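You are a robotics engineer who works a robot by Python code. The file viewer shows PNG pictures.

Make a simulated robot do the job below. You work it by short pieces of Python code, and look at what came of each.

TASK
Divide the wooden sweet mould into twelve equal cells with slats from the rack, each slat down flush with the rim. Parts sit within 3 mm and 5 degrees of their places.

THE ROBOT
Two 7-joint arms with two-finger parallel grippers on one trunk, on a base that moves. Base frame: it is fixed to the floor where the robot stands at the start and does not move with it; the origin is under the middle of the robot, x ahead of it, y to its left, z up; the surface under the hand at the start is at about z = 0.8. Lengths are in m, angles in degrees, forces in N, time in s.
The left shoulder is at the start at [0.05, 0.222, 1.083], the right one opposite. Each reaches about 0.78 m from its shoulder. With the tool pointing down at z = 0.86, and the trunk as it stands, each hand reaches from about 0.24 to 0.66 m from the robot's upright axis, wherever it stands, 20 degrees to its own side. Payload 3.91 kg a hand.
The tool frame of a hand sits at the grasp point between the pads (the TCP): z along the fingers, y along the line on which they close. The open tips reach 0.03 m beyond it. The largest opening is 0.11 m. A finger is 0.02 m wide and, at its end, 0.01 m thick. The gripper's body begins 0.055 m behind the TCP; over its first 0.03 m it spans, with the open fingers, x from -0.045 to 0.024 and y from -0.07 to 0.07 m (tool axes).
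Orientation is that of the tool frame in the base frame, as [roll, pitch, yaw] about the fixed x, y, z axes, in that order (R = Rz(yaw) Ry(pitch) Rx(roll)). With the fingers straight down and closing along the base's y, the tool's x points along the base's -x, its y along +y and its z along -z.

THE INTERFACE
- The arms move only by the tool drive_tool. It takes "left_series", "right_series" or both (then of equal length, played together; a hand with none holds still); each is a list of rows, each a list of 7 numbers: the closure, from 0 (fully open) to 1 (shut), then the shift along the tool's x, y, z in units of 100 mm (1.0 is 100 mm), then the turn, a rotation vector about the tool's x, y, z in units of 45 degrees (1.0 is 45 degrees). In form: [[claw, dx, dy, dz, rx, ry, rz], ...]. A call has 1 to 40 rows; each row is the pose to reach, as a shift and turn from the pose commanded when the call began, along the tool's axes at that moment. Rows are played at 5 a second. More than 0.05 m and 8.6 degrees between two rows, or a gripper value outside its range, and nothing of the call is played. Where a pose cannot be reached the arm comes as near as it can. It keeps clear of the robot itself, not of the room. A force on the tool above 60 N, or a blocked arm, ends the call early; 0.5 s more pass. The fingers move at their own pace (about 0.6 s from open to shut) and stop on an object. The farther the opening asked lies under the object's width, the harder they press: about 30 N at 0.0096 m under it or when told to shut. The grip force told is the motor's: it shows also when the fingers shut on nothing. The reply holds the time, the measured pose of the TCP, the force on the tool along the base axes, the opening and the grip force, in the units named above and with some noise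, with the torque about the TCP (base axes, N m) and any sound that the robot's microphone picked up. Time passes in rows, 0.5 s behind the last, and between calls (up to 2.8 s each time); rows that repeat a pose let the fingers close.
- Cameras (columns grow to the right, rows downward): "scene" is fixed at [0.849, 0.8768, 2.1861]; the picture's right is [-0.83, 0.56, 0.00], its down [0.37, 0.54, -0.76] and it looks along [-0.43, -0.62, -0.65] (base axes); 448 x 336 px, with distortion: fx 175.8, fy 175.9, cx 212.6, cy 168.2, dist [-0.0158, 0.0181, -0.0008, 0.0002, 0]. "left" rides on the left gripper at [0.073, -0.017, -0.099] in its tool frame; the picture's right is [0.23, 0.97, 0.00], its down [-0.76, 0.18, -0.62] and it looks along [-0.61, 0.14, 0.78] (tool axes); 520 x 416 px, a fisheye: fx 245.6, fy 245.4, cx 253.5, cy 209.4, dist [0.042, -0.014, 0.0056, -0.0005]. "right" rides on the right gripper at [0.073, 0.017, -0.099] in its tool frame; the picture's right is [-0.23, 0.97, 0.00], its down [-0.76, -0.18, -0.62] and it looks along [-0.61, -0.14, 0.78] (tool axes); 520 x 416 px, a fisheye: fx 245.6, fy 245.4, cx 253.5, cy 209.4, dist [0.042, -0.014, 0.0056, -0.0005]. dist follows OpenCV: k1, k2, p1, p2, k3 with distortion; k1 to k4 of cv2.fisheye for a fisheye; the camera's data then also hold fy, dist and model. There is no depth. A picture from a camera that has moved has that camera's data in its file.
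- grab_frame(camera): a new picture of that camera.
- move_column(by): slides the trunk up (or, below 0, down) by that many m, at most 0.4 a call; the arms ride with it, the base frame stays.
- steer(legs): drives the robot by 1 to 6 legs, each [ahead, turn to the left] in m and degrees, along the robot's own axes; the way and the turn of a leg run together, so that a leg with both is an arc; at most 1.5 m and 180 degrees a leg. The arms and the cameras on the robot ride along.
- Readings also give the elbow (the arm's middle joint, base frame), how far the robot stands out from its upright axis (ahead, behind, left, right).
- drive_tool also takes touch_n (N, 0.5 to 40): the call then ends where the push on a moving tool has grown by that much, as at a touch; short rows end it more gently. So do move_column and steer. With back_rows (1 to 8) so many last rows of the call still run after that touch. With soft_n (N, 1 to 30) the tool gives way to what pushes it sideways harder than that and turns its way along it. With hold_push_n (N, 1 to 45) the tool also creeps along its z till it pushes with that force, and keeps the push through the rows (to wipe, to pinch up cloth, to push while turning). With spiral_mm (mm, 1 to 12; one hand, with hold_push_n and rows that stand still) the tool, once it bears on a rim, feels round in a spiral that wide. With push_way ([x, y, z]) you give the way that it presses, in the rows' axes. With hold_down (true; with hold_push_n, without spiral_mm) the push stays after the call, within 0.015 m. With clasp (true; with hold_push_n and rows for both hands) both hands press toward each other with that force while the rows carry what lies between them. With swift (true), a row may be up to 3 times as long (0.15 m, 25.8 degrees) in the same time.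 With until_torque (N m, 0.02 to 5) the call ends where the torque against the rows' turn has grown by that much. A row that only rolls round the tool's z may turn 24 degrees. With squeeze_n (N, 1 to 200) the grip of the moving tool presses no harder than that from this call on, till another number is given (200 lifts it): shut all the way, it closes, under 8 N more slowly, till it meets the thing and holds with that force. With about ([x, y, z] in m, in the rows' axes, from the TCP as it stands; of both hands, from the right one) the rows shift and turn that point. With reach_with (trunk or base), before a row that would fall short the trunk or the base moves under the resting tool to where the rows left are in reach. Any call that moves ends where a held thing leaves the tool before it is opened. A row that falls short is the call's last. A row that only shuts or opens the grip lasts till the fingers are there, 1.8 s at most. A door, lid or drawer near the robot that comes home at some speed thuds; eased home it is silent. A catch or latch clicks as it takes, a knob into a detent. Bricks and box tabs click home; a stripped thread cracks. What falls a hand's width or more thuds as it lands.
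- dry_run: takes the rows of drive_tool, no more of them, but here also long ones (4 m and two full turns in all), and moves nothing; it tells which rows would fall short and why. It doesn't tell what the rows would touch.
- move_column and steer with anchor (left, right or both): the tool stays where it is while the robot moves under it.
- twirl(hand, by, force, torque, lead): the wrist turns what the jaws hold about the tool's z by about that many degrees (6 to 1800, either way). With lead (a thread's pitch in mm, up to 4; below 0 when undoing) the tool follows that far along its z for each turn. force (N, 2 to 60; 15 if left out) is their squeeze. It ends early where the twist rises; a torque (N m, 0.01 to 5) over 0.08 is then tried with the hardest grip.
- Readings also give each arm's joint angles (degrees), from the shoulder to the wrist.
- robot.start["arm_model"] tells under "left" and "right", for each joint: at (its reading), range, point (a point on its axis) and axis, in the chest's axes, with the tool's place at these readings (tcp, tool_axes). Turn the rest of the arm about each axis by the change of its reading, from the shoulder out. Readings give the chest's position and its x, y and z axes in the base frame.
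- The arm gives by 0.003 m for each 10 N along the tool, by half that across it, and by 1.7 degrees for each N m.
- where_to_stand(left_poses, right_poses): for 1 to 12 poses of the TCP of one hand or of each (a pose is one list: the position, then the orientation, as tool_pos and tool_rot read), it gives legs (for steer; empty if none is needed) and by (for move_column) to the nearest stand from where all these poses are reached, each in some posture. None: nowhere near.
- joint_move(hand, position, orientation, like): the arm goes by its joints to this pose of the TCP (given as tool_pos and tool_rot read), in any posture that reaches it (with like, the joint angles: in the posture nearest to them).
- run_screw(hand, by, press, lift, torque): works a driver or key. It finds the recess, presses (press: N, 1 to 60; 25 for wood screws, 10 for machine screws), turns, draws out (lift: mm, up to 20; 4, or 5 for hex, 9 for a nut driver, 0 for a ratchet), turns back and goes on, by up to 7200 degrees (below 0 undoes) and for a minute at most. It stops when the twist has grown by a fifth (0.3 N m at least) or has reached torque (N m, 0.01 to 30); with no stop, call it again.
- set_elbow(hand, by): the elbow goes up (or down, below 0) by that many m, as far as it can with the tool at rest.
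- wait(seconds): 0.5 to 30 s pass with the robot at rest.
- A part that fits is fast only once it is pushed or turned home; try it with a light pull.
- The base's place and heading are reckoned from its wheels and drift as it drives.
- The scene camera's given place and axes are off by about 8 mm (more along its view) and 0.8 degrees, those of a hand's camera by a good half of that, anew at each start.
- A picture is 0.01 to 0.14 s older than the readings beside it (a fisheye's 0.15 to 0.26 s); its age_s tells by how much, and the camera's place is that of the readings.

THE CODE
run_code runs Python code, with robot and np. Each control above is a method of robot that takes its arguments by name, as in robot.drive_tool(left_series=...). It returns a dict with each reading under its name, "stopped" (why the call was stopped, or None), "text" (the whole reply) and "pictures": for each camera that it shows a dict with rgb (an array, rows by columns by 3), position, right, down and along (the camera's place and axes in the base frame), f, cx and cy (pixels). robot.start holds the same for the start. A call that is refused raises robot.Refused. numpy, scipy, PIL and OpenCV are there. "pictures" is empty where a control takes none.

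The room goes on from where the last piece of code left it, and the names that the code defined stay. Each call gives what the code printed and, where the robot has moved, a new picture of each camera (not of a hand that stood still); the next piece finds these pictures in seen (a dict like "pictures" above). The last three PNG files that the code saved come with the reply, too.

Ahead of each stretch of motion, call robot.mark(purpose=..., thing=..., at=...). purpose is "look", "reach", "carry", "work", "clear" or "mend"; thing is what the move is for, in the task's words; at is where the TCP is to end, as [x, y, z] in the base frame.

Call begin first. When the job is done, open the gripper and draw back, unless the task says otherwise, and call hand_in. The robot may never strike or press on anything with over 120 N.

Request:
begin()

```text
The code runs in /workdir/runs/start0.
time: 0.0
left_tool_pos: [0.3878, 0.1111, 1.102]
left_tool_rot: [180.0, 0.0, 180.0]
left_wrist_force: [-0.6, 0.6, 0.5]
left_wrist_torque: [-0.01, 0.01, 0.0]
left_width: 0.1101
left_gripper_force: 0.0
left_joint angles: [105.8, 30.2, -69.5, 98.6, -70.5, 115.1, -104.6]
left_elbow: [0.3051, 0.3581, 1.1626]
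right_tool_pos: [0.3578, -0.1896, 1.1229]
right_tool_rot: [-180.0, 0.0, 179.9]
right_wrist_force: [0.1, -0.2, -0.7]
right_wrist_torque: [0.01, 0.03, -0.03]
right_width: 0.1098
right_gripper_force: 0.0
right_joint angles: [115.2, 45.7, -75.1, 105.8, -61.7, 115.2, -111.0]
right_elbow: [0.2474, -0.4215, 1.1815]
trunk travel left (down, up): [-0.325, 0.157]
robot x, y, heading: [-0.0016, -0.0006, 0.1]
stands out: [0.433, 0.293, 0.424, 0.489]
chest position: [-0.0005, -0.0, 1.0832]
chest axes: [[1.0, 0.0, 0.0], [0.0, 1.0, 0.0], [0.0, 0.0, 1.0]]
at 0 s; pictures: scene, right, left
```

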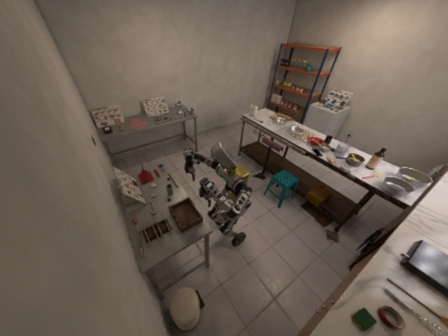

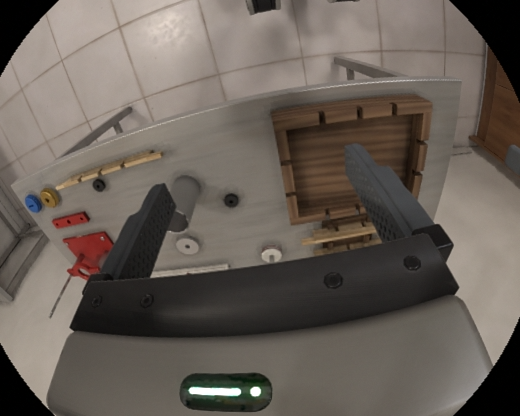

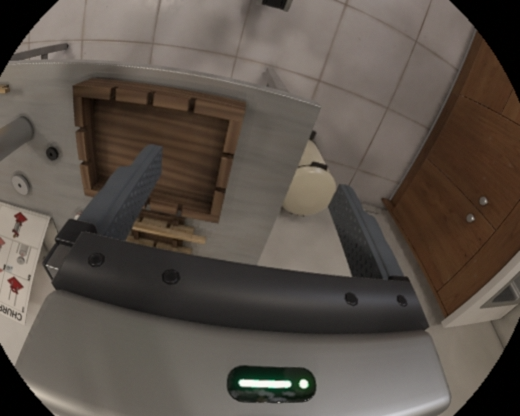

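```python
from PIL import Image
import cv2, os
print(robot.start.keys())
P=robot.start['pictures']
for k,v in P.items():
    print(k,{a:(b if a!='rgb' else b.shape) for a,b in v.items()})
def up(rgb,box,s,name):
    x0,y0,x1,y1=box
    im=Image.fromarray(rgb).crop(box).resize((int((x1-x0)*s),int((y1-y0)*s)),Image.BICUBIC); im.save(name)
up(P['scene']['rgb'],(100,140,260,300),6,'s.png')
up(P['right']['rgb'],(250,70,470,280),5,'r.png')
up(P['left']['rgb'],(50,60,270,270),5,'l.png')
print(robot.start['arm_model'])
```

```text
dict_keys(['stopped', 'text', 'time', 'left_tool_pos', 'left_tool_rot', 'left_wrist_force', 'left_wrist_torque', 'left_width', 'left_gripper_force', 'left_joint angles', 'left_elbow', 'right_tool_pos', 'right_tool_rot', 'right_wrist_force', 'right_wrist_torque', 'right_width', 'right_gripper_force', 'right_joint angles', 'right_elbow', 'trunk travel left (down, up)', 'robot x, y, heading', 'stands out', 'chest position', 'chest axes', 'pictures', 'arm_model'])
scene {'position': array([0.849 , 0.8768, 2.1861]), 'right': array([-0.8258,  0.5639,  0.    ]), 'down': array([ 0.3686,  0.5398, -0.7568]), 'along': array([-0.4268, -0.625 , -0.6537]), 'f': 175.8, 'cx': 212.6, 'cy': 168.2, 'fy': 175.9, 'dist': array([-0.0158,  0.0181, -0.0008,  0.0002,  0.    ]), 'model': 'radial', 'age_s': 0.082, 'rgb': (336, 448, 3)}
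right {'position': array([ 0.2842, -0.1717,  1.2216]), 'right': array([0.226 , 0.9742, 0.0014]), 'down': array([ 0.761 , -0.1774,  0.6239]), 'along': array([ 0.6081, -0.14  , -0.7815]), 'f': 245.6, 'cx': 253.5, 'cy': 209.4, 'fy': 245.4, 'dist': array([ 0.042 , -0.014 ,  0.0056, -0.0005]), 'model': 'fisheye', 'age_s': 0.195, 'rgb': (416, 520, 3)}
left {'position': array([0.316 , 0.0941, 1.1989]), 'right': array([-0.228 ,  0.9736, -0.001 ]), 'down': array([0.7615, 0.1789, 0.623 ]), 'along': array([ 0.6068,  0.1413, -0.7822]), 'f': 245.6, 'cx': 253.5, 'cy': 209.4, 'fy': 245.4, 'dist': array([ 0.042 , -0.014 ,  0.0056, -0.0005]), 'model': 'fisheye', 'age_s': 0.238, 'rgb': (416, 520, 3)}
{'left': {'at': [105.82, 30.19, -69.47, 98.63, -70.45, 115.13, -104.61], 'range': [[-66.0, 170.0], [-23.0, 147.0], [-147.0, 147.0], [2.0, 144.0], [-164.0, 164.0], [-115.0, 115.0], [-172.0, 172.0]], 'point': [[0.05, 0.1578, 0.0], [0.05, 0.2222, 0.0], [0.1242, 0.2671, 0.021], [0.3046, 0.3557, 0.0794], [0.3432, 0.2825, 0.1247], [0.388, 0.111, 0.2079], [0.388, 0.111, 0.1529]], 'axis': [[0.0, -1.0, 0.0], [-0.2726, 0.0, 0.9621], [-0.8316, -0.5029, -0.2356], [0.4249, -0.3031, -0.853], [-0.2287, 0.8758, -0.4251], [0.9676, 0.2526, 0.0], [-0.0002, 0.0005, 1.0]], 'slides': [False, False, False, False, False, False, False], 'tcp': [0.388, 0.1109, 0.0179], 'tool_axes': [[-1.0, -0.0005, -0.0002], [-0.0005, 1.0, -0.0005], [0.0002, -0.0005, -1.0]]}, 'right': {'at': [115.18, 45.67, -75.09, 105.83, -61.66, 115.16, -111.0], 'range': [[-66.0, 170.0], [-23.0, 147.0], [-147.0, 147.0], [2.0, 144.0], [-164.0, 164.0], [-115.0, 115.0], [-172.0, 172.0]], 'point': [[0.05, -0.1578, 0.0], [0.05, -0.2222, 0.0], [0.1065, -0.2861, 0.0265], [0.2485, -0.4216, 0.099], [0.2934, -0.3539, 0.1468], [0.3568, -0.1884, 0.2302], [0.3569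, -0.1884, 0.1752]], 'axis': [[0.0, -1.0, 0.0], [0.4254, 0.0, -0.905], [0.6323, -0.7154, 0.2973], [-0.5777, -0.1798, 0.7962], [0.3241, 0.8448, 0.4258], [-0.9336, 0.3583, -0.0002], [0.0005, 0.0006, -1.0]], 'slides': [False, False, False, False, False, False, False], 'tcp': [0.3569, -0.1883, 0.0402], 'tool_axes': [[-1.0, -0.0001, -0.0005], [-0.0001, 1.0, 0.0006], [0.0005, 0.0006, -1.0]]}}
at 0 s; pictures: s.png, r.png, l.png
```

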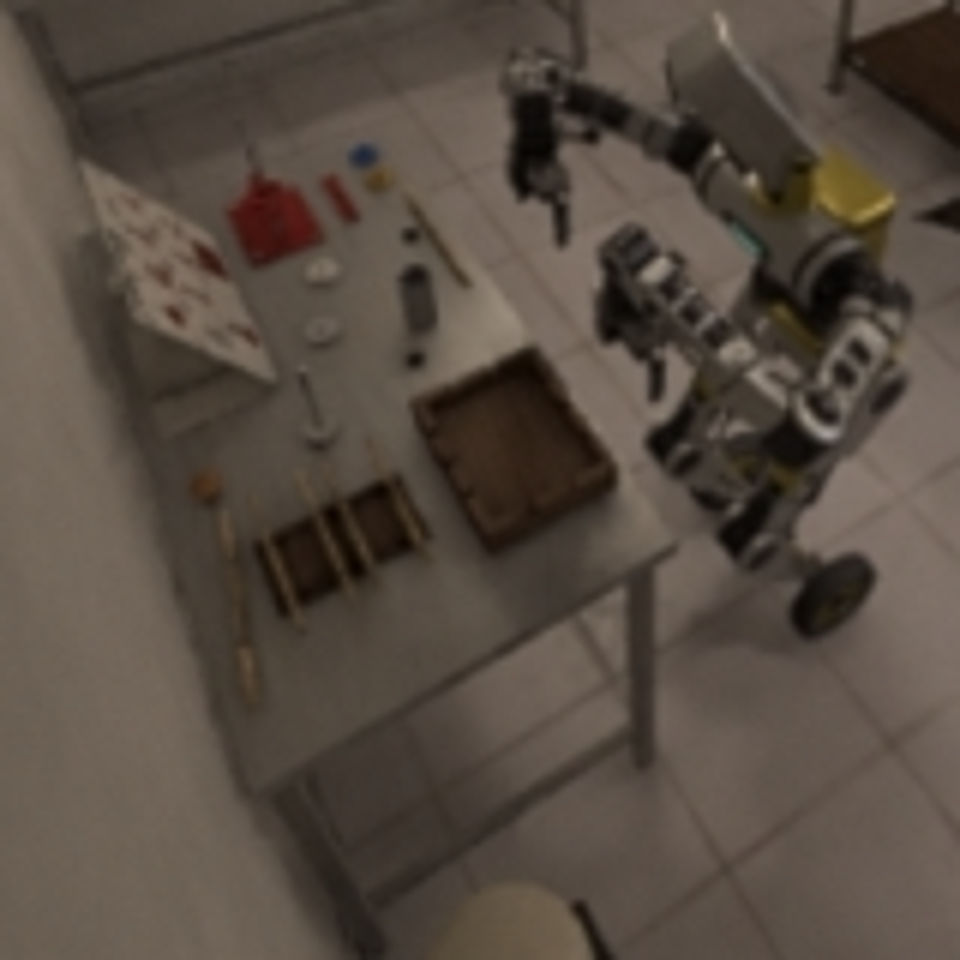

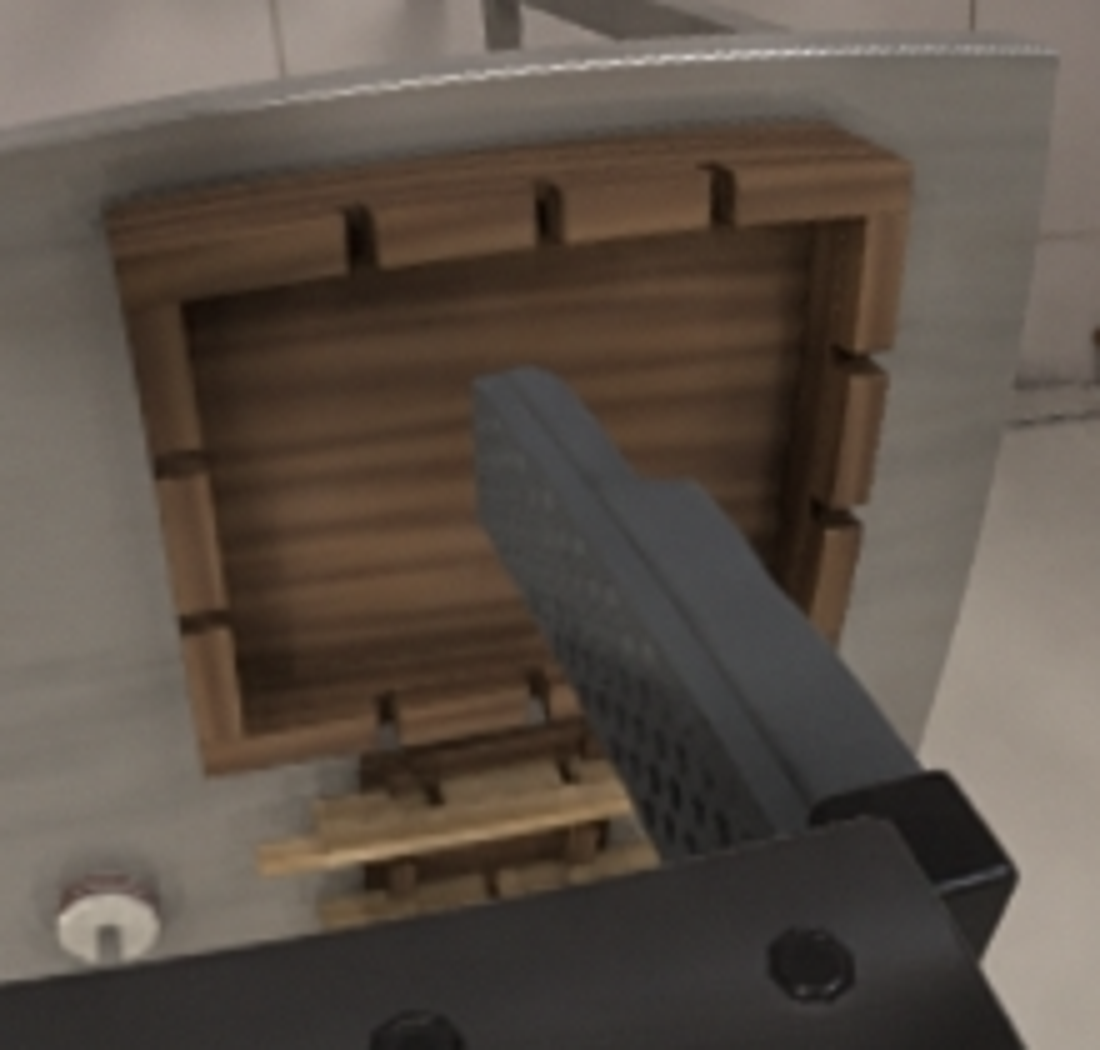

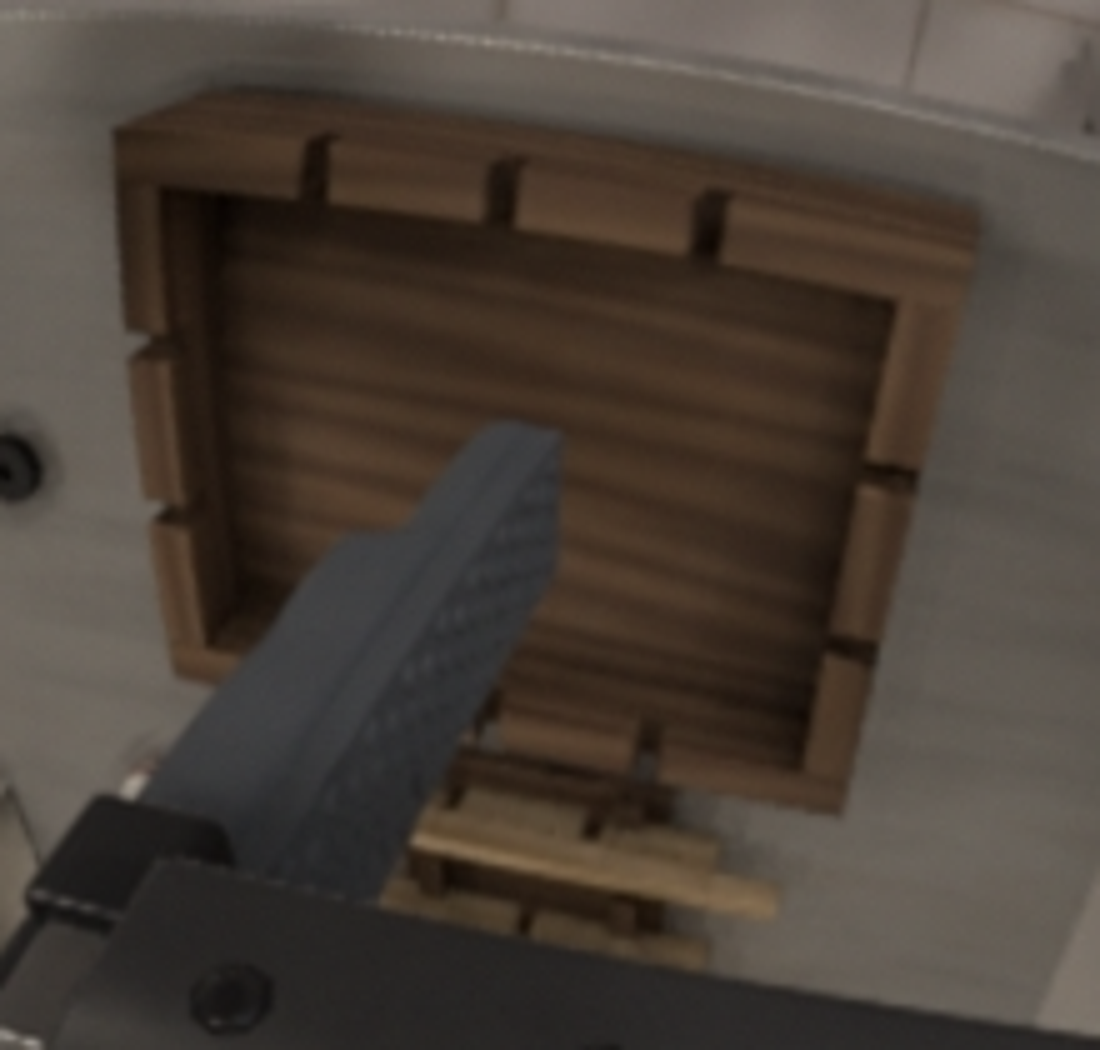

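```python
from scipy.spatial.transform import Rotation as Rot
def Rc(c): return np.stack([c['right'],c['down'],c['along']],1)
def proj(c,pts):
    pts=np.atleast_2d(np.asarray(pts,float))
    q=(pts-c['position'])@Rc(c)
    if c['model']=='fisheye':
        r=np.hypot(q[:,0],q[:,1]); th=np.arctan2(r,q[:,2]); k=c['dist']
        td=th*(1+k[0]*th**2+k[1]*th**4+k[2]*th**6+k[3]*th**8)
        s=td/np.maximum(r,1e-12)
        return np.stack([c['cx']+c['f']*q[:,0]*s,c['cy']+c['fy']*q[:,1]*s],1)
    x=q[:,0]/q[:,2];y=q[:,1]/q[:,2];k1,k2,p1,p2,k3=c['dist'];r2=x*x+y*y
    d=1+k1*r2+k2*r2**2+k3*r2**3
    return np.stack([c['cx']+c['f']*(x*d+2*p1*x*y+p2*(r2+2*x*x)),c['cy']+c['fy']*(y*d+p1*(r2+2*y*y)+2*p2*x*y)],1)
def ray(c,uv):
    K=np.array([[c['f'],0,c['cx']],[0,c['fy'],c['cy']],[0,0,1]])
    if c['model']=='fisheye':
        x=(uv[0]-c['cx'])/c['f'];y=(uv[1]-c['cy'])/c['fy'];td=np.hypot(x,y);th=td;k=c['dist']
        for i in range(20): th=td/(1+k[0]*th**2+k[1]*th**4+k[2]*th**6+k[3]*th**8)
        d=np.array([x/td*np.sin(th),y/td*np.sin(th),np.cos(th)])
    else:
        p=cv2.undistortPoints(np.array([[uv]],float),K,np.array(c['dist']))[0,0]; d=np.array([p[0],p[1],1]);d/=np.linalg.norm(d)
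    d=Rc(c)@d
    return d/np.linalg.norm(d)
def onz(c,uv,z):
    d=ray(c,uv); return c['position']+d*(z-c['position'][2])/d[2]
def tri(obs):
    A=np.zeros((3,3));b=np.zeros(3)
    for c,uv in obs:
        d=ray(c,uv);M=np.eye(3)-np.outer(d,d);A+=M;b+=M@c['position']
    p=np.linalg.solve(A,b)
    return p,[np.round(proj(c,p)[0]-uv,1) for c,uv in obs]
def ortho(c,z,xr,yr,res,name=None,grid=0.05,gain=1.0):
    # top view: up = +x, left = +y
    xs=np.arange(xr[1],xr[0],-res);ys=np.arange(yr[1],yr[0],-res)
    X,Y=np.meshgrid(xs,ys,indexing='ij')
    uv=proj(c,np.stack([X.ravel(),Y.ravel(),np.full(X.size,z)],1)).astype(np.float32)
    im=cv2.remap(c['rgb'],uv[:,0].reshape(X.shape),uv[:,1].reshape(X.shape),cv2.INTER_CUBIC)
    im=np.clip(im.astype(float)*gain,0,255).astype(np.uint8)
    if grid:
        for x in np.arange(np.ceil(xr[0]/grid)*grid,xr[1],grid):
            r=int(round((xr[1]-x)/res)); 
            for y in np.arange(np.ceil(yr[0]/grid)*grid,yr[1],grid):
                cc=int(round((yr[1]-y)/res)); cv2.drawMarker(im,(cc,r),(0,255,255),cv2.MARKER_CROSS,7,1)
            cv2.putText(im,'%.2f'%x,(0,r),0,0.4,(255,255,0),1)
        for y in np.arange(np.ceil(yr[0]/grid)*grid,yr[1],grid):
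            cv2.putText(im,'%.2f'%y,(int((yr[1]-y)/res)-15,12),0,0.4,(255,255,0),1)
    if name: Image.fromarray(im).save(name)
    return im
def R5(x,y): return (250+(x+.5)/5-.5,70+(y+.5)/5-.5)
def L5(x,y): return (50+(x+.5)/5-.5,60+(y+.5)/5-.5)
for n,a,b in [('in near -y',(184,302),(160,186)),('in near +y',(866,215),(897,297)),('out near +y',(912,163),(975,247)),('out far -y',(207,775),(174,677)),('in far -y',(243,740),(208,648)),('out near-y',(116,257),(115,132))]:
    print(n,tri([(P['right'],R5(*a)),(P['left'],L5(*b))]))
up(P['right']['rgb'],(10,120,210,300),5,'r.png')
ortho(P['scene'],0.83,(0.2,1.1),(-0.8,0.4),0.001,'s.png',0.1,1.6)
ortho(P['right'],0.80,(0.2,0.9),(-0.8,0.4),0.001,'l.png',0.1,1.2)
```

```text
in near -y (array([ 0.42392973, -0.15166819,  0.8605879 ]), [array([-0. , -0.1]), array([-0. ,  0.1])])
in near +y (array([0.4258802 , 0.08464316, 0.86459279]), [array([0. , 0.3]), array([ 0.1, -0.3])])
out near +y (array([0.40773618, 0.10271196, 0.86471265]), [array([ 0. , -0.1]), array([-0. ,  0.2])])
out far -y (array([ 0.61650337, -0.17223865,  0.86383539]), [array([-0. , -0.2]), array([-0. ,  0.2])])
in far -y (array([ 0.60333957, -0.15593521,  0.86017264]), [array([-0.1, -0.7]), array([-0.2,  0.8])])
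out near-y (array([ 0.4065577 , -0.16949517,  0.85926872]), [array([0. , 0.4]), array([ 0.1, -0.4])])
at 0 s; pictures: r.png, s.png, l.png
```

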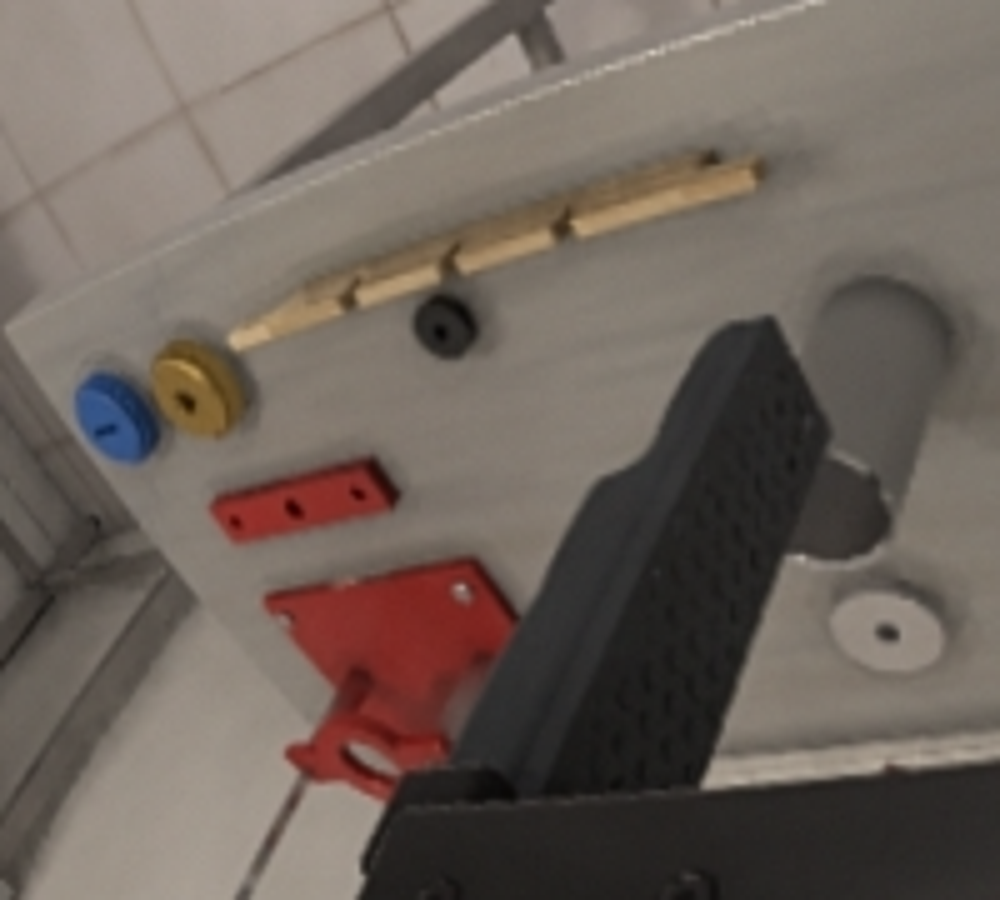

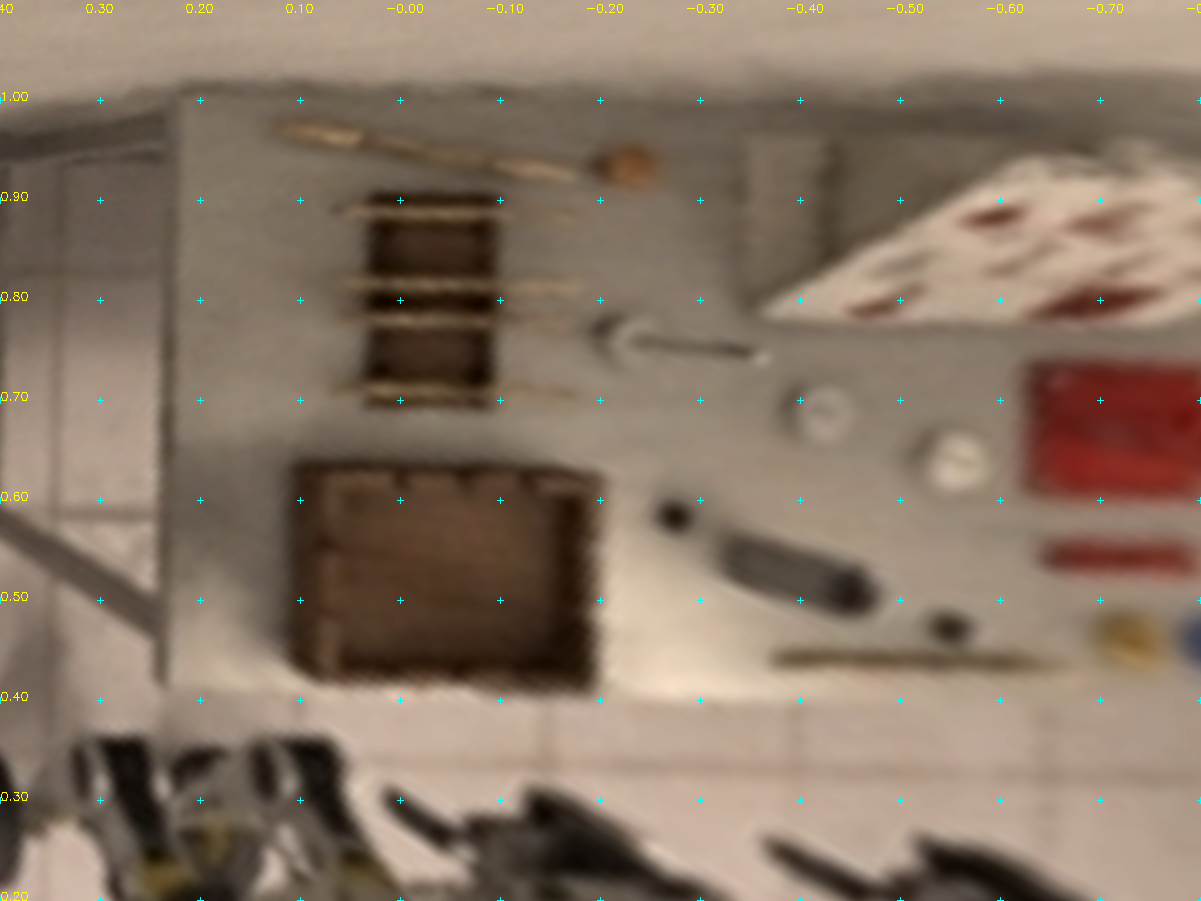

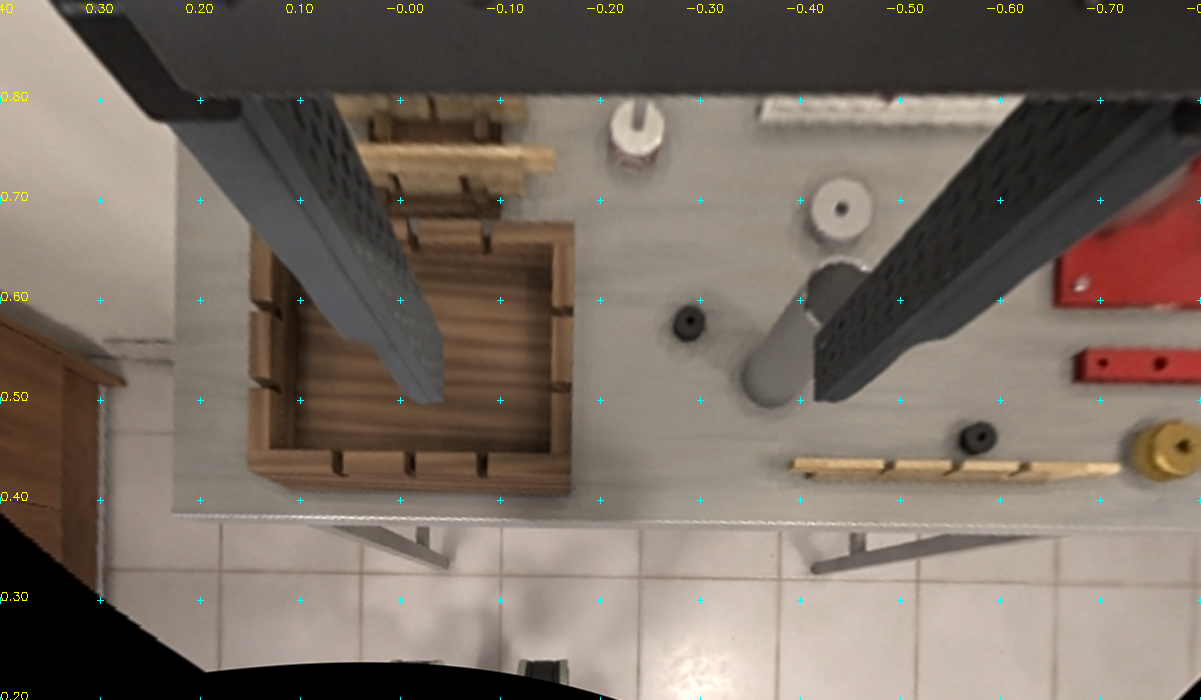

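```python
def avg(cam,n=12):
    fs=[robot.grab_frame(camera=cam)['pictures'][cam] for i in range(n)]
    c=dict(fs[-1]); c['rgb']=np.mean([f['rgb'].astype(float) for f in fs],0).round().astype(np.uint8)
    for k in ['position','right','down','along']: c[k]=np.mean([f[k] for f in fs],0)
    return c
S0=avg('scene',16)
def gam(rgb,g=0.7,gain=1.2): return np.clip(((rgb/255.)**g)*255*gain,0,255).astype(np.uint8)
up(gam(S0['rgb']),(120,195,200,270),13,'s.png')
up(gam(S0['rgb']),(90,120,310,336),5,'r.png')
Sg=dict(S0);Sg['rgb']=gam(S0['rgb'])
ortho(Sg,0.0,(-0.8,1.3),(-1.3,1.2),0.0025,'l.png',0.2,1.0)
```

```text
at 0 s; pictures: s.png, r.png, l.png
```

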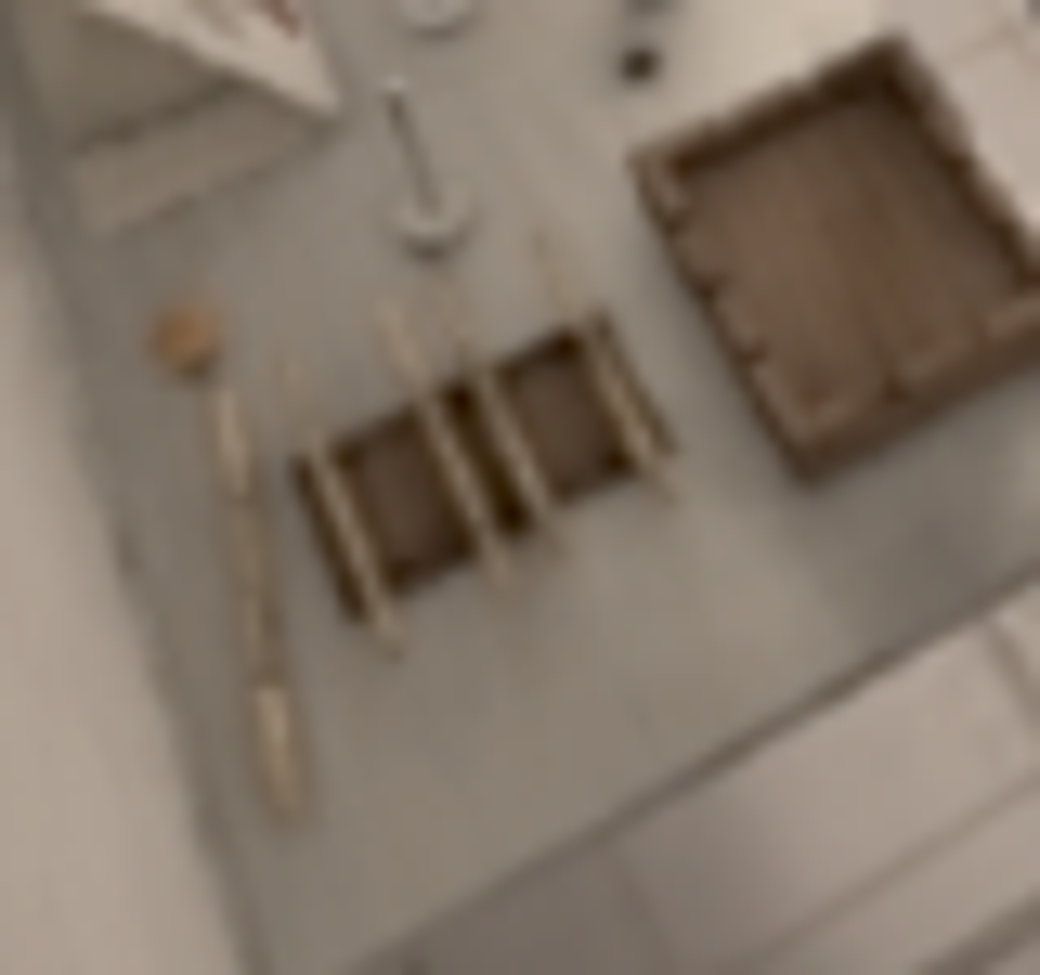

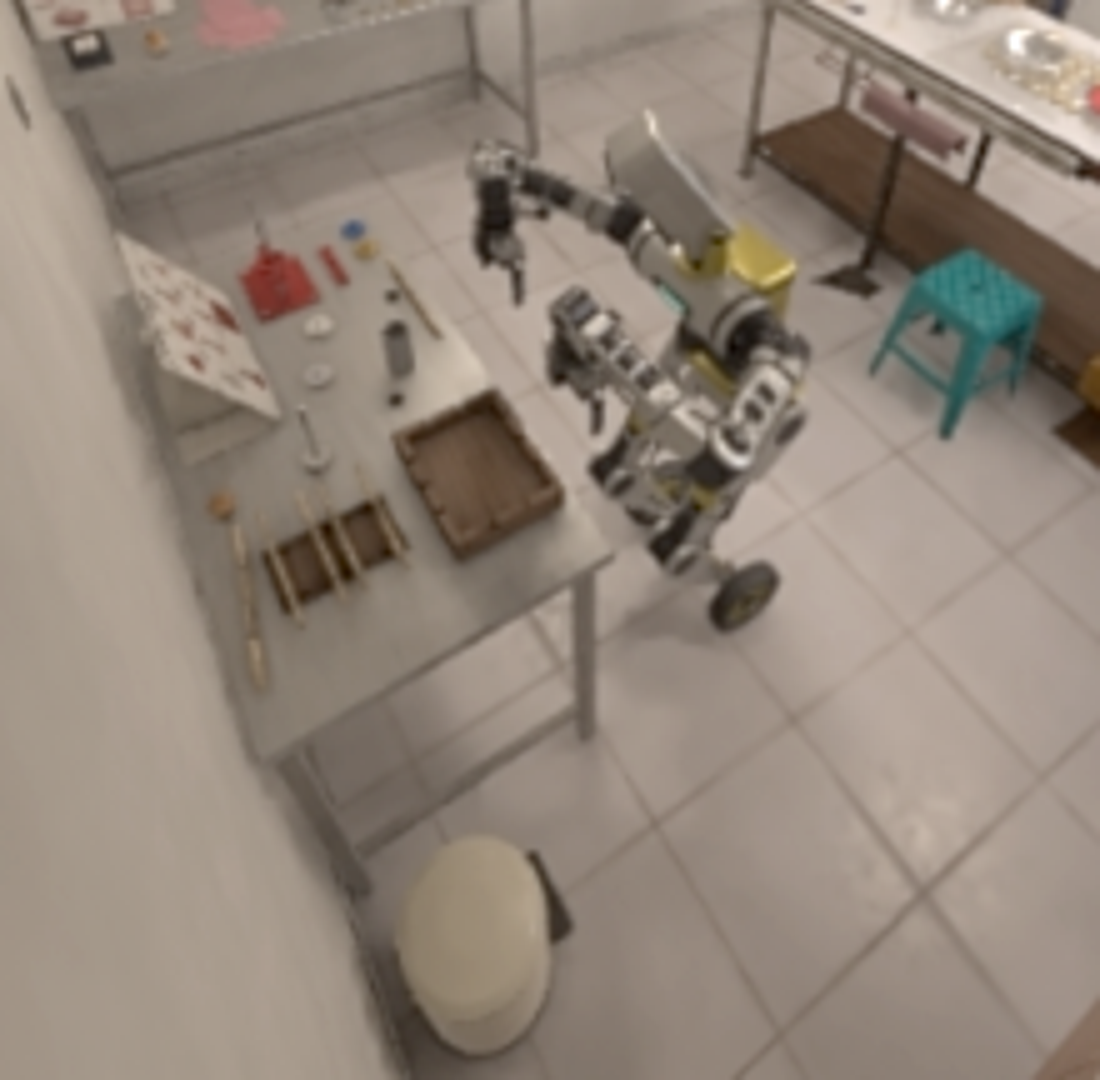

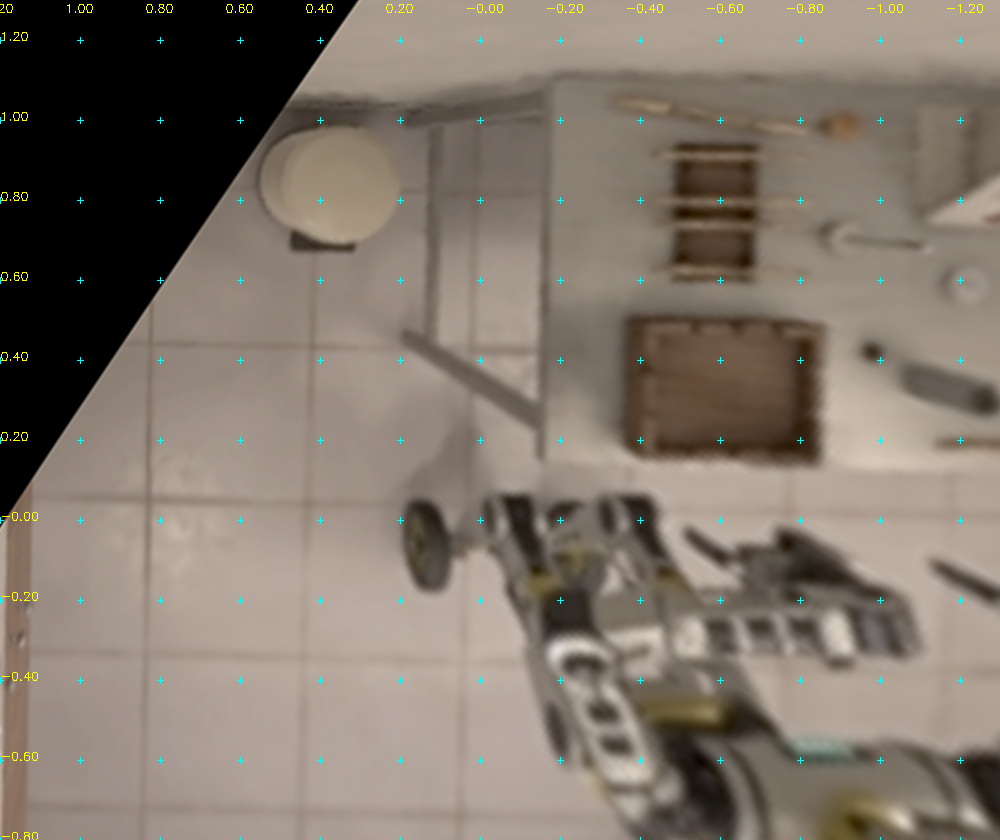

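```python
import time; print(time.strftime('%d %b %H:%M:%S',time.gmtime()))
R0=avg('right',10);L0=avg('left',10)
for c in (R0,L0): print(c['position'],c['along'])
def G(c,g=0.75,gain=1.25):
    d=dict(c);d['rgb']=gam(c['rgb'],g,gain);return d
ortho(G(R0),0.862,(0.38,0.78),(-0.2,0.13),0.00035,'r.png',0.02)
ortho(G(L0),0.862,(0.38,0.78),(-0.2,0.13),0.00035,'l.png',0.02)
ortho(G(R0,1,1),0.85,(0.38,0.5),(-0.7,-0.33),0.00035,'s.png',0.02)
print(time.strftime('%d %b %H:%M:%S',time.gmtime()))
```

```text
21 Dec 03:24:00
[ 0.2842 -0.1717  1.2216] [ 0.6081 -0.14   -0.7815]
[0.316  0.0941 1.1989] [ 0.6068  0.1413 -0.7822]
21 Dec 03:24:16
at 0 s; pictures: r.png, l.png, s.png
```

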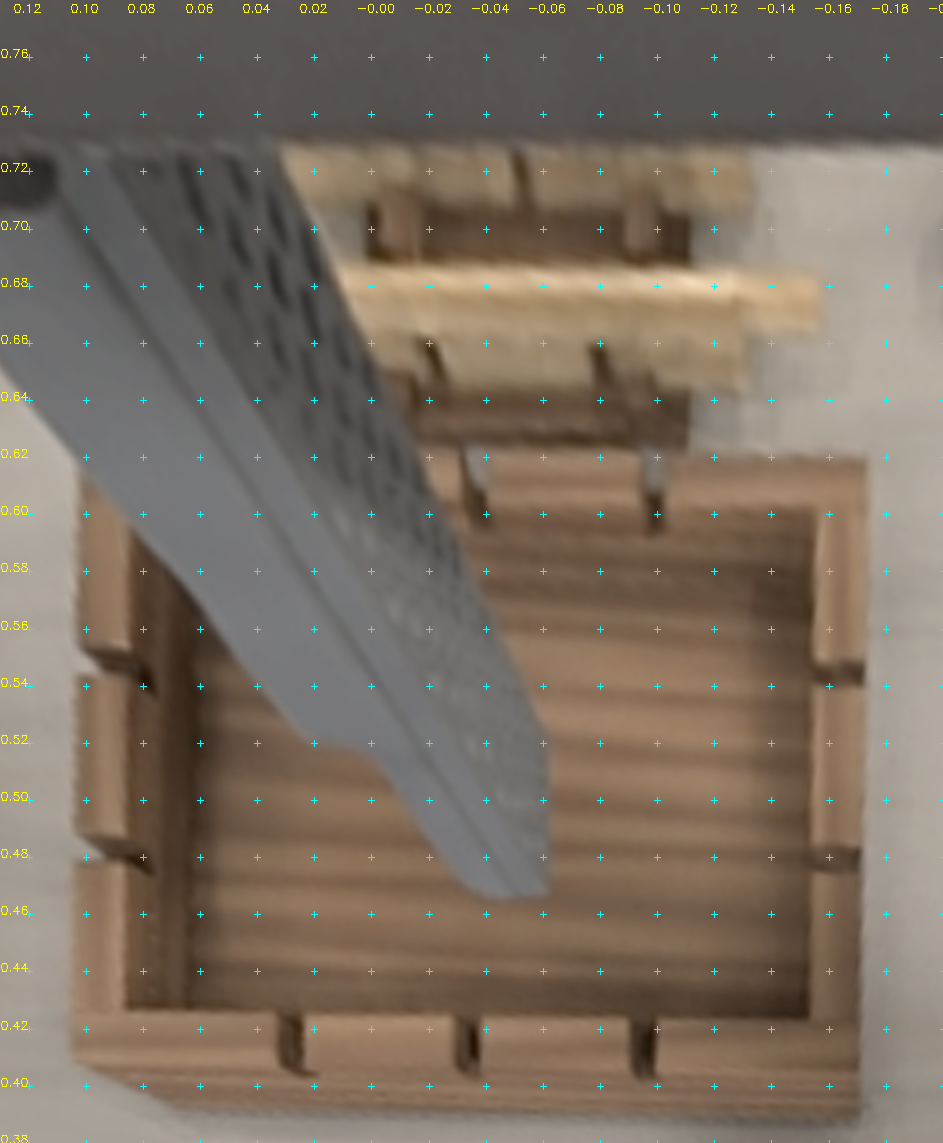

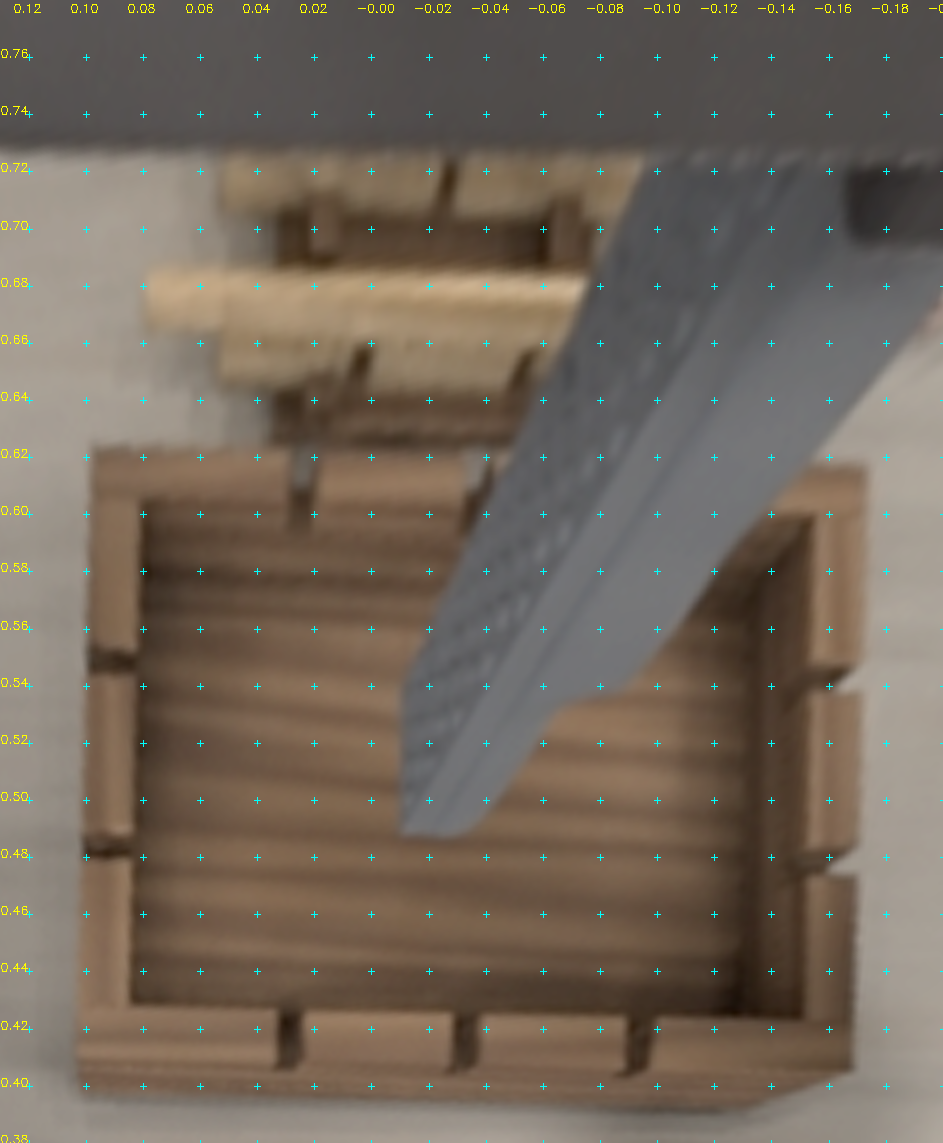

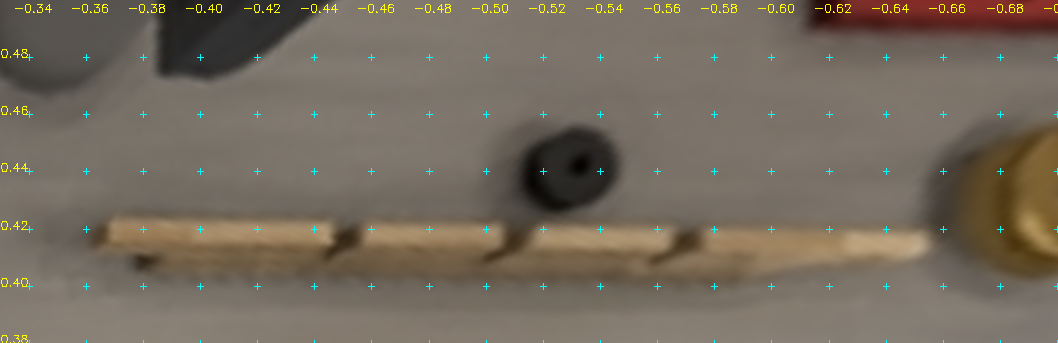

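```python
from scipy.spatial.transform import Slerp
ST=dict(robot.start); LOG=[]
def Rof(rpy): return Rot.from_euler('xyz',rpy,degrees=True)
def down(yaw,roll=180,pitch=0): return Rof([roll,pitch,yaw])
def pose(h,st=None):
    st=st or ST
    return np.array(st[h+'_tool_pos'],float),Rof(st[h+'_tool_rot'])
CL={'left':0.0,'right':0.0}
def w2c(w): return float(np.clip(1-w/0.11,0,1))
def path(h,wps,vmax=0.04,wmax=7.5,n=None,rnd=0.03,claw=None,cspan=(0,1),rspan=None,ease=True):
    """wps: list of (pos, Rot or None). Rounded polyline, eased. returns list of (claw,pos,Rot)"""
    p0,r0=pose(h); Ps=[p0];Rs=[r0]
    for p,r in wps: Ps.append(np.array(p,float)); Rs.append(Rs[-1] if r is None else r)
    seg=[max(np.linalg.norm(Ps[i+1]-Ps[i])/vmax,np.degrees((Rs[i].inv()*Rs[i+1]).magnitude())/wmax,1e-3) for i in range(len(wps))]
    T=np.r_[0,np.cumsum(seg)]
    sl=Slerp(T,Rot.concatenate(Rs)); Pa=np.array(Ps)
    def at(t):
        w=min(rnd/vmax,t,T[-1]-t); ts=np.clip(t+np.linspace(-w,w,9),0,T[-1])
        return np.array([np.interp(ts,T,Pa[:,k]).mean() for k in range(3)]), sl(ts).mean()
    if n is None: n=int(np.ceil(T[-1]+(2 if ease else 0)))
    u=np.arange(n)+.5
    v=np.minimum(1,np.minimum(u,n-u)/2.0) if ease else np.ones(n)
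    s=np.cumsum(v)/v.sum()
    out=[]
    for i,si in enumerate(s):
        p,r=at(min(si*T[-1],T[-1]))
        c=CL[h] if claw is None else CL[h]+(claw-CL[h])*np.clip(((i+1)/n-cspan[0])/(cspan[1]-cspan[0]),0,1)
        out.append((c,p,r))
    return out
def rows(h,pts):
    p0,r0=pose(h)
    return [[float(c)]+list(map(float,r0.inv().apply(p-p0)/0.1))+list(map(float,np.degrees((r0.inv()*r).as_rotvec())/45)) for c,p,r in pts]
def upd(res,show=True):
    global ST
    for k,v in res.items():
        if k!='pictures': ST[k]=v
    LOG.append({k:v for k,v in res.items() if k!='pictures'})
    if show: print(res['text'])
    return res
def go(left=None,right=None,dry=False,show=True,**kw):
    a={}
    n=max(len(left or []),len(right or []))
    for h,p in (('left',left),('right',right)):
        if p: a[h+'_series']=rows(h,list(p)+[p[-1]]*(n-len(p)))
    if dry:
        r=robot.dry_run(**a); print(r['text']); return r
    r=robot.drive_tool(**a,**kw)
    for h,p in (('left',left),('right',right)):
        if p: CL[h]=p[-1][0]
    return upd(r,show)
pr=path('right',[((0.418,-0.511,0.94),down(90))],claw=w2c(0.04))
print(len(pr)); go(right=pr,dry=True)
pr2=path('right',[((0.418,-0.511,0.94),down(90)),((0.418,-0.511,0.855),None),((0.418,-0.511,0.96),None),((0.481,-0.034,0.96),None),((0.481,-0.034,0.87),None)])
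print(len(pr2)); go(right=pr2,dry=True)
for tgt in ([[0.94,-0.01,0.86,180,0,261]],[[0.875,-0.03,0.87,180,0,270],[0.7,-0.03,0.87,180,0,270],[0.512,-0.034,0.87,180,0,180],[0.512,0.03,0.87,180,0,180],[0.512,-0.095,0.87,180,0,180]],[[0.94,-0.01,0.86,180,0,261],[0.545,-0.034,0.87,180,0,270]]):
    try: print(robot.where_to_stand(left_poses=tgt)['text'])
    except Exception as e: print(e)
```

```text
14
every row is in reach
34
every row is in reach
legs: [[0.0, -45.0], [0.3182, 0.0], [0.0, -15.0]]
by: -0.2
legs: [[0.0, -33.7], [0.2704, 0.0], [0.0, 3.7]]
by: -0.2
legs: [[0.0, -45.0], [0.3182, 0.0], [0.0, -15.0]]
by: -0.2
at 0 s; pictures: scene
```

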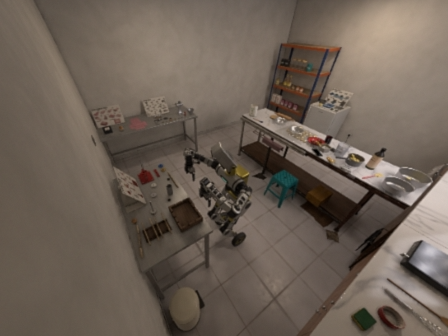

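```python
robot.mark(purpose='reach',thing='long slat',at=[0.418,-0.511,0.94])
r=go(right=pr)
R1=avg('right',6)
up(R1['rgb'],(0,0,520,416),2.2,'r.png')
ortho(G(R1,1,1.2),0.85,(0.37,0.5),(-0.7,-0.36),0.0003,'s.png',0.02)
```

```text
time: 3.5
left_tool_pos: [0.3877, 0.111, 1.1021]
left_tool_rot: [180.0, 0.0, 180.0]
left_wrist_force: [-0.6, 0.3, 0.1]
left_wrist_torque: [-0.02, -0.01, 0.01]
left_width: 0.1101
left_gripper_force: 0.1
left_joint angles: [106.2, 30.0, -69.3, 98.2, -70.2, 115.4, -104.7]
left_elbow: [0.3055, 0.3542, 1.1617]
right_tool_pos: [0.4177, -0.5086, 0.9391]
right_tool_rot: [179.9, 0.0, 90.0]
right_wrist_force: [-0.2, 0.0, -0.6]
right_wrist_torque: [0.02, 0.02, -0.01]
right_width: 0.0402
right_gripper_force: 0.0
right_joint angles: [111.1, 77.3, -106.7, 81.8, -86.1, 94.5, -86.1]
right_elbow: [0.1291, -0.5086, 1.1047]
right joints allow a turn about the tool's z of: [250.0, -80.0]
trunk travel left (down, up): [-0.325, 0.157]
robot x, y, heading: [-0.0016, -0.0006, 0.1]
stands out: [0.474, 0.293, 0.423, 0.566]
chest position: [0.0003, 0.001, 1.0801]
chest axes: [[1.0, 0.0, 0.0001], [0.0, 1.0, 0.0], [-0.0001, 0.0, 1.0]]
at 3 s; pictures: scene, right, r.png, s.png
```

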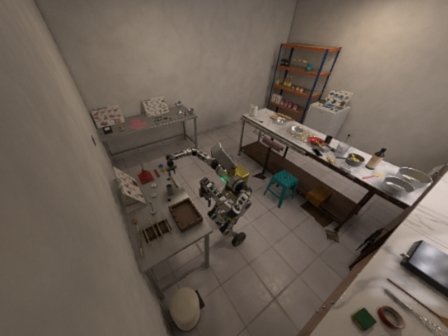

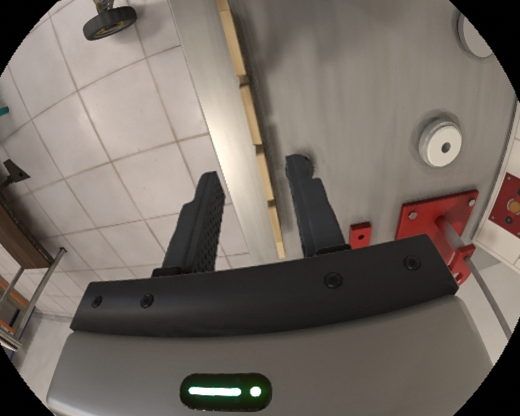

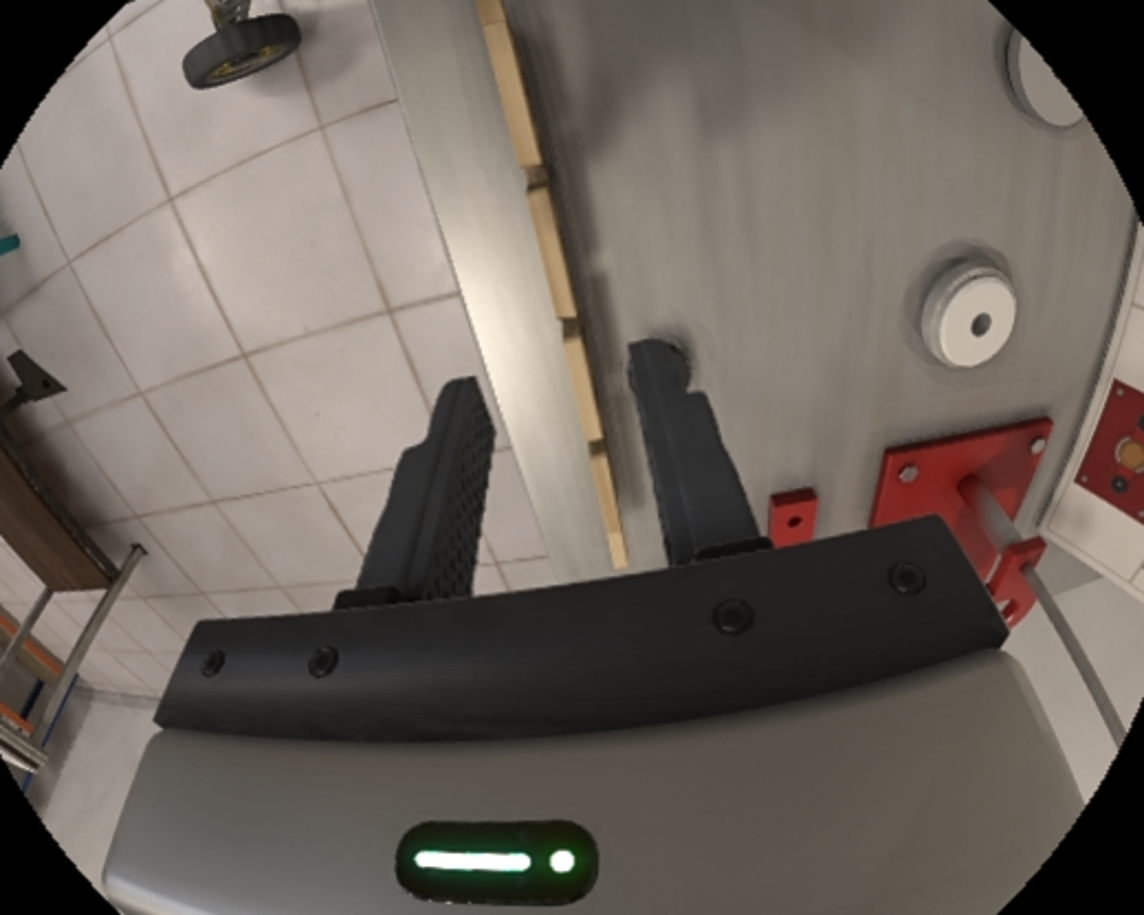

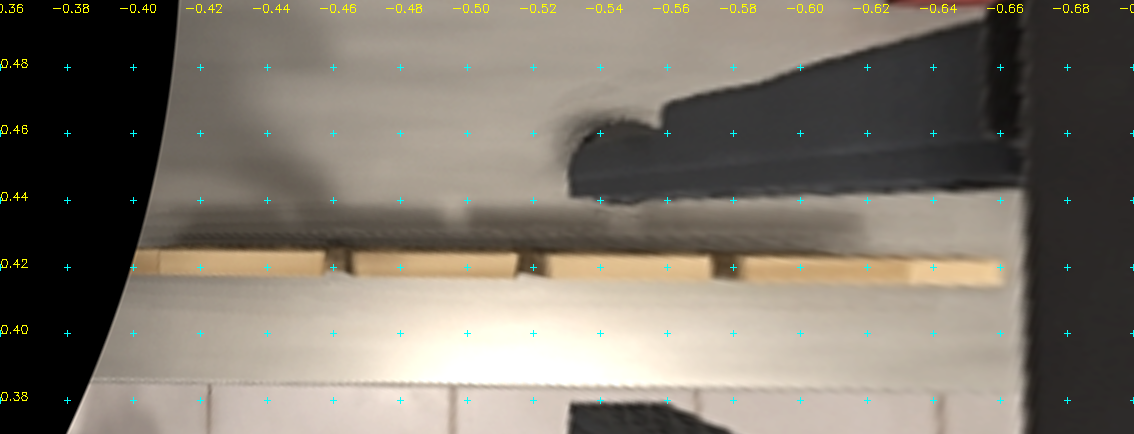

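```python
ortho(R0,0.0,(-0.6,0.9),(-1.8,0.8),0.0022,'r.png',0.2)
ortho(G(L0),0.0,(-0.2,1.3),(-0.8,1.8),0.0022,'l.png',0.2)
ortho(R1,0.0,(-1.4,0.5),(-2.2,0.1),0.0022,'s.png',0.2)
```

```text
at 3 s; pictures: r.png, l.png, s.png
```

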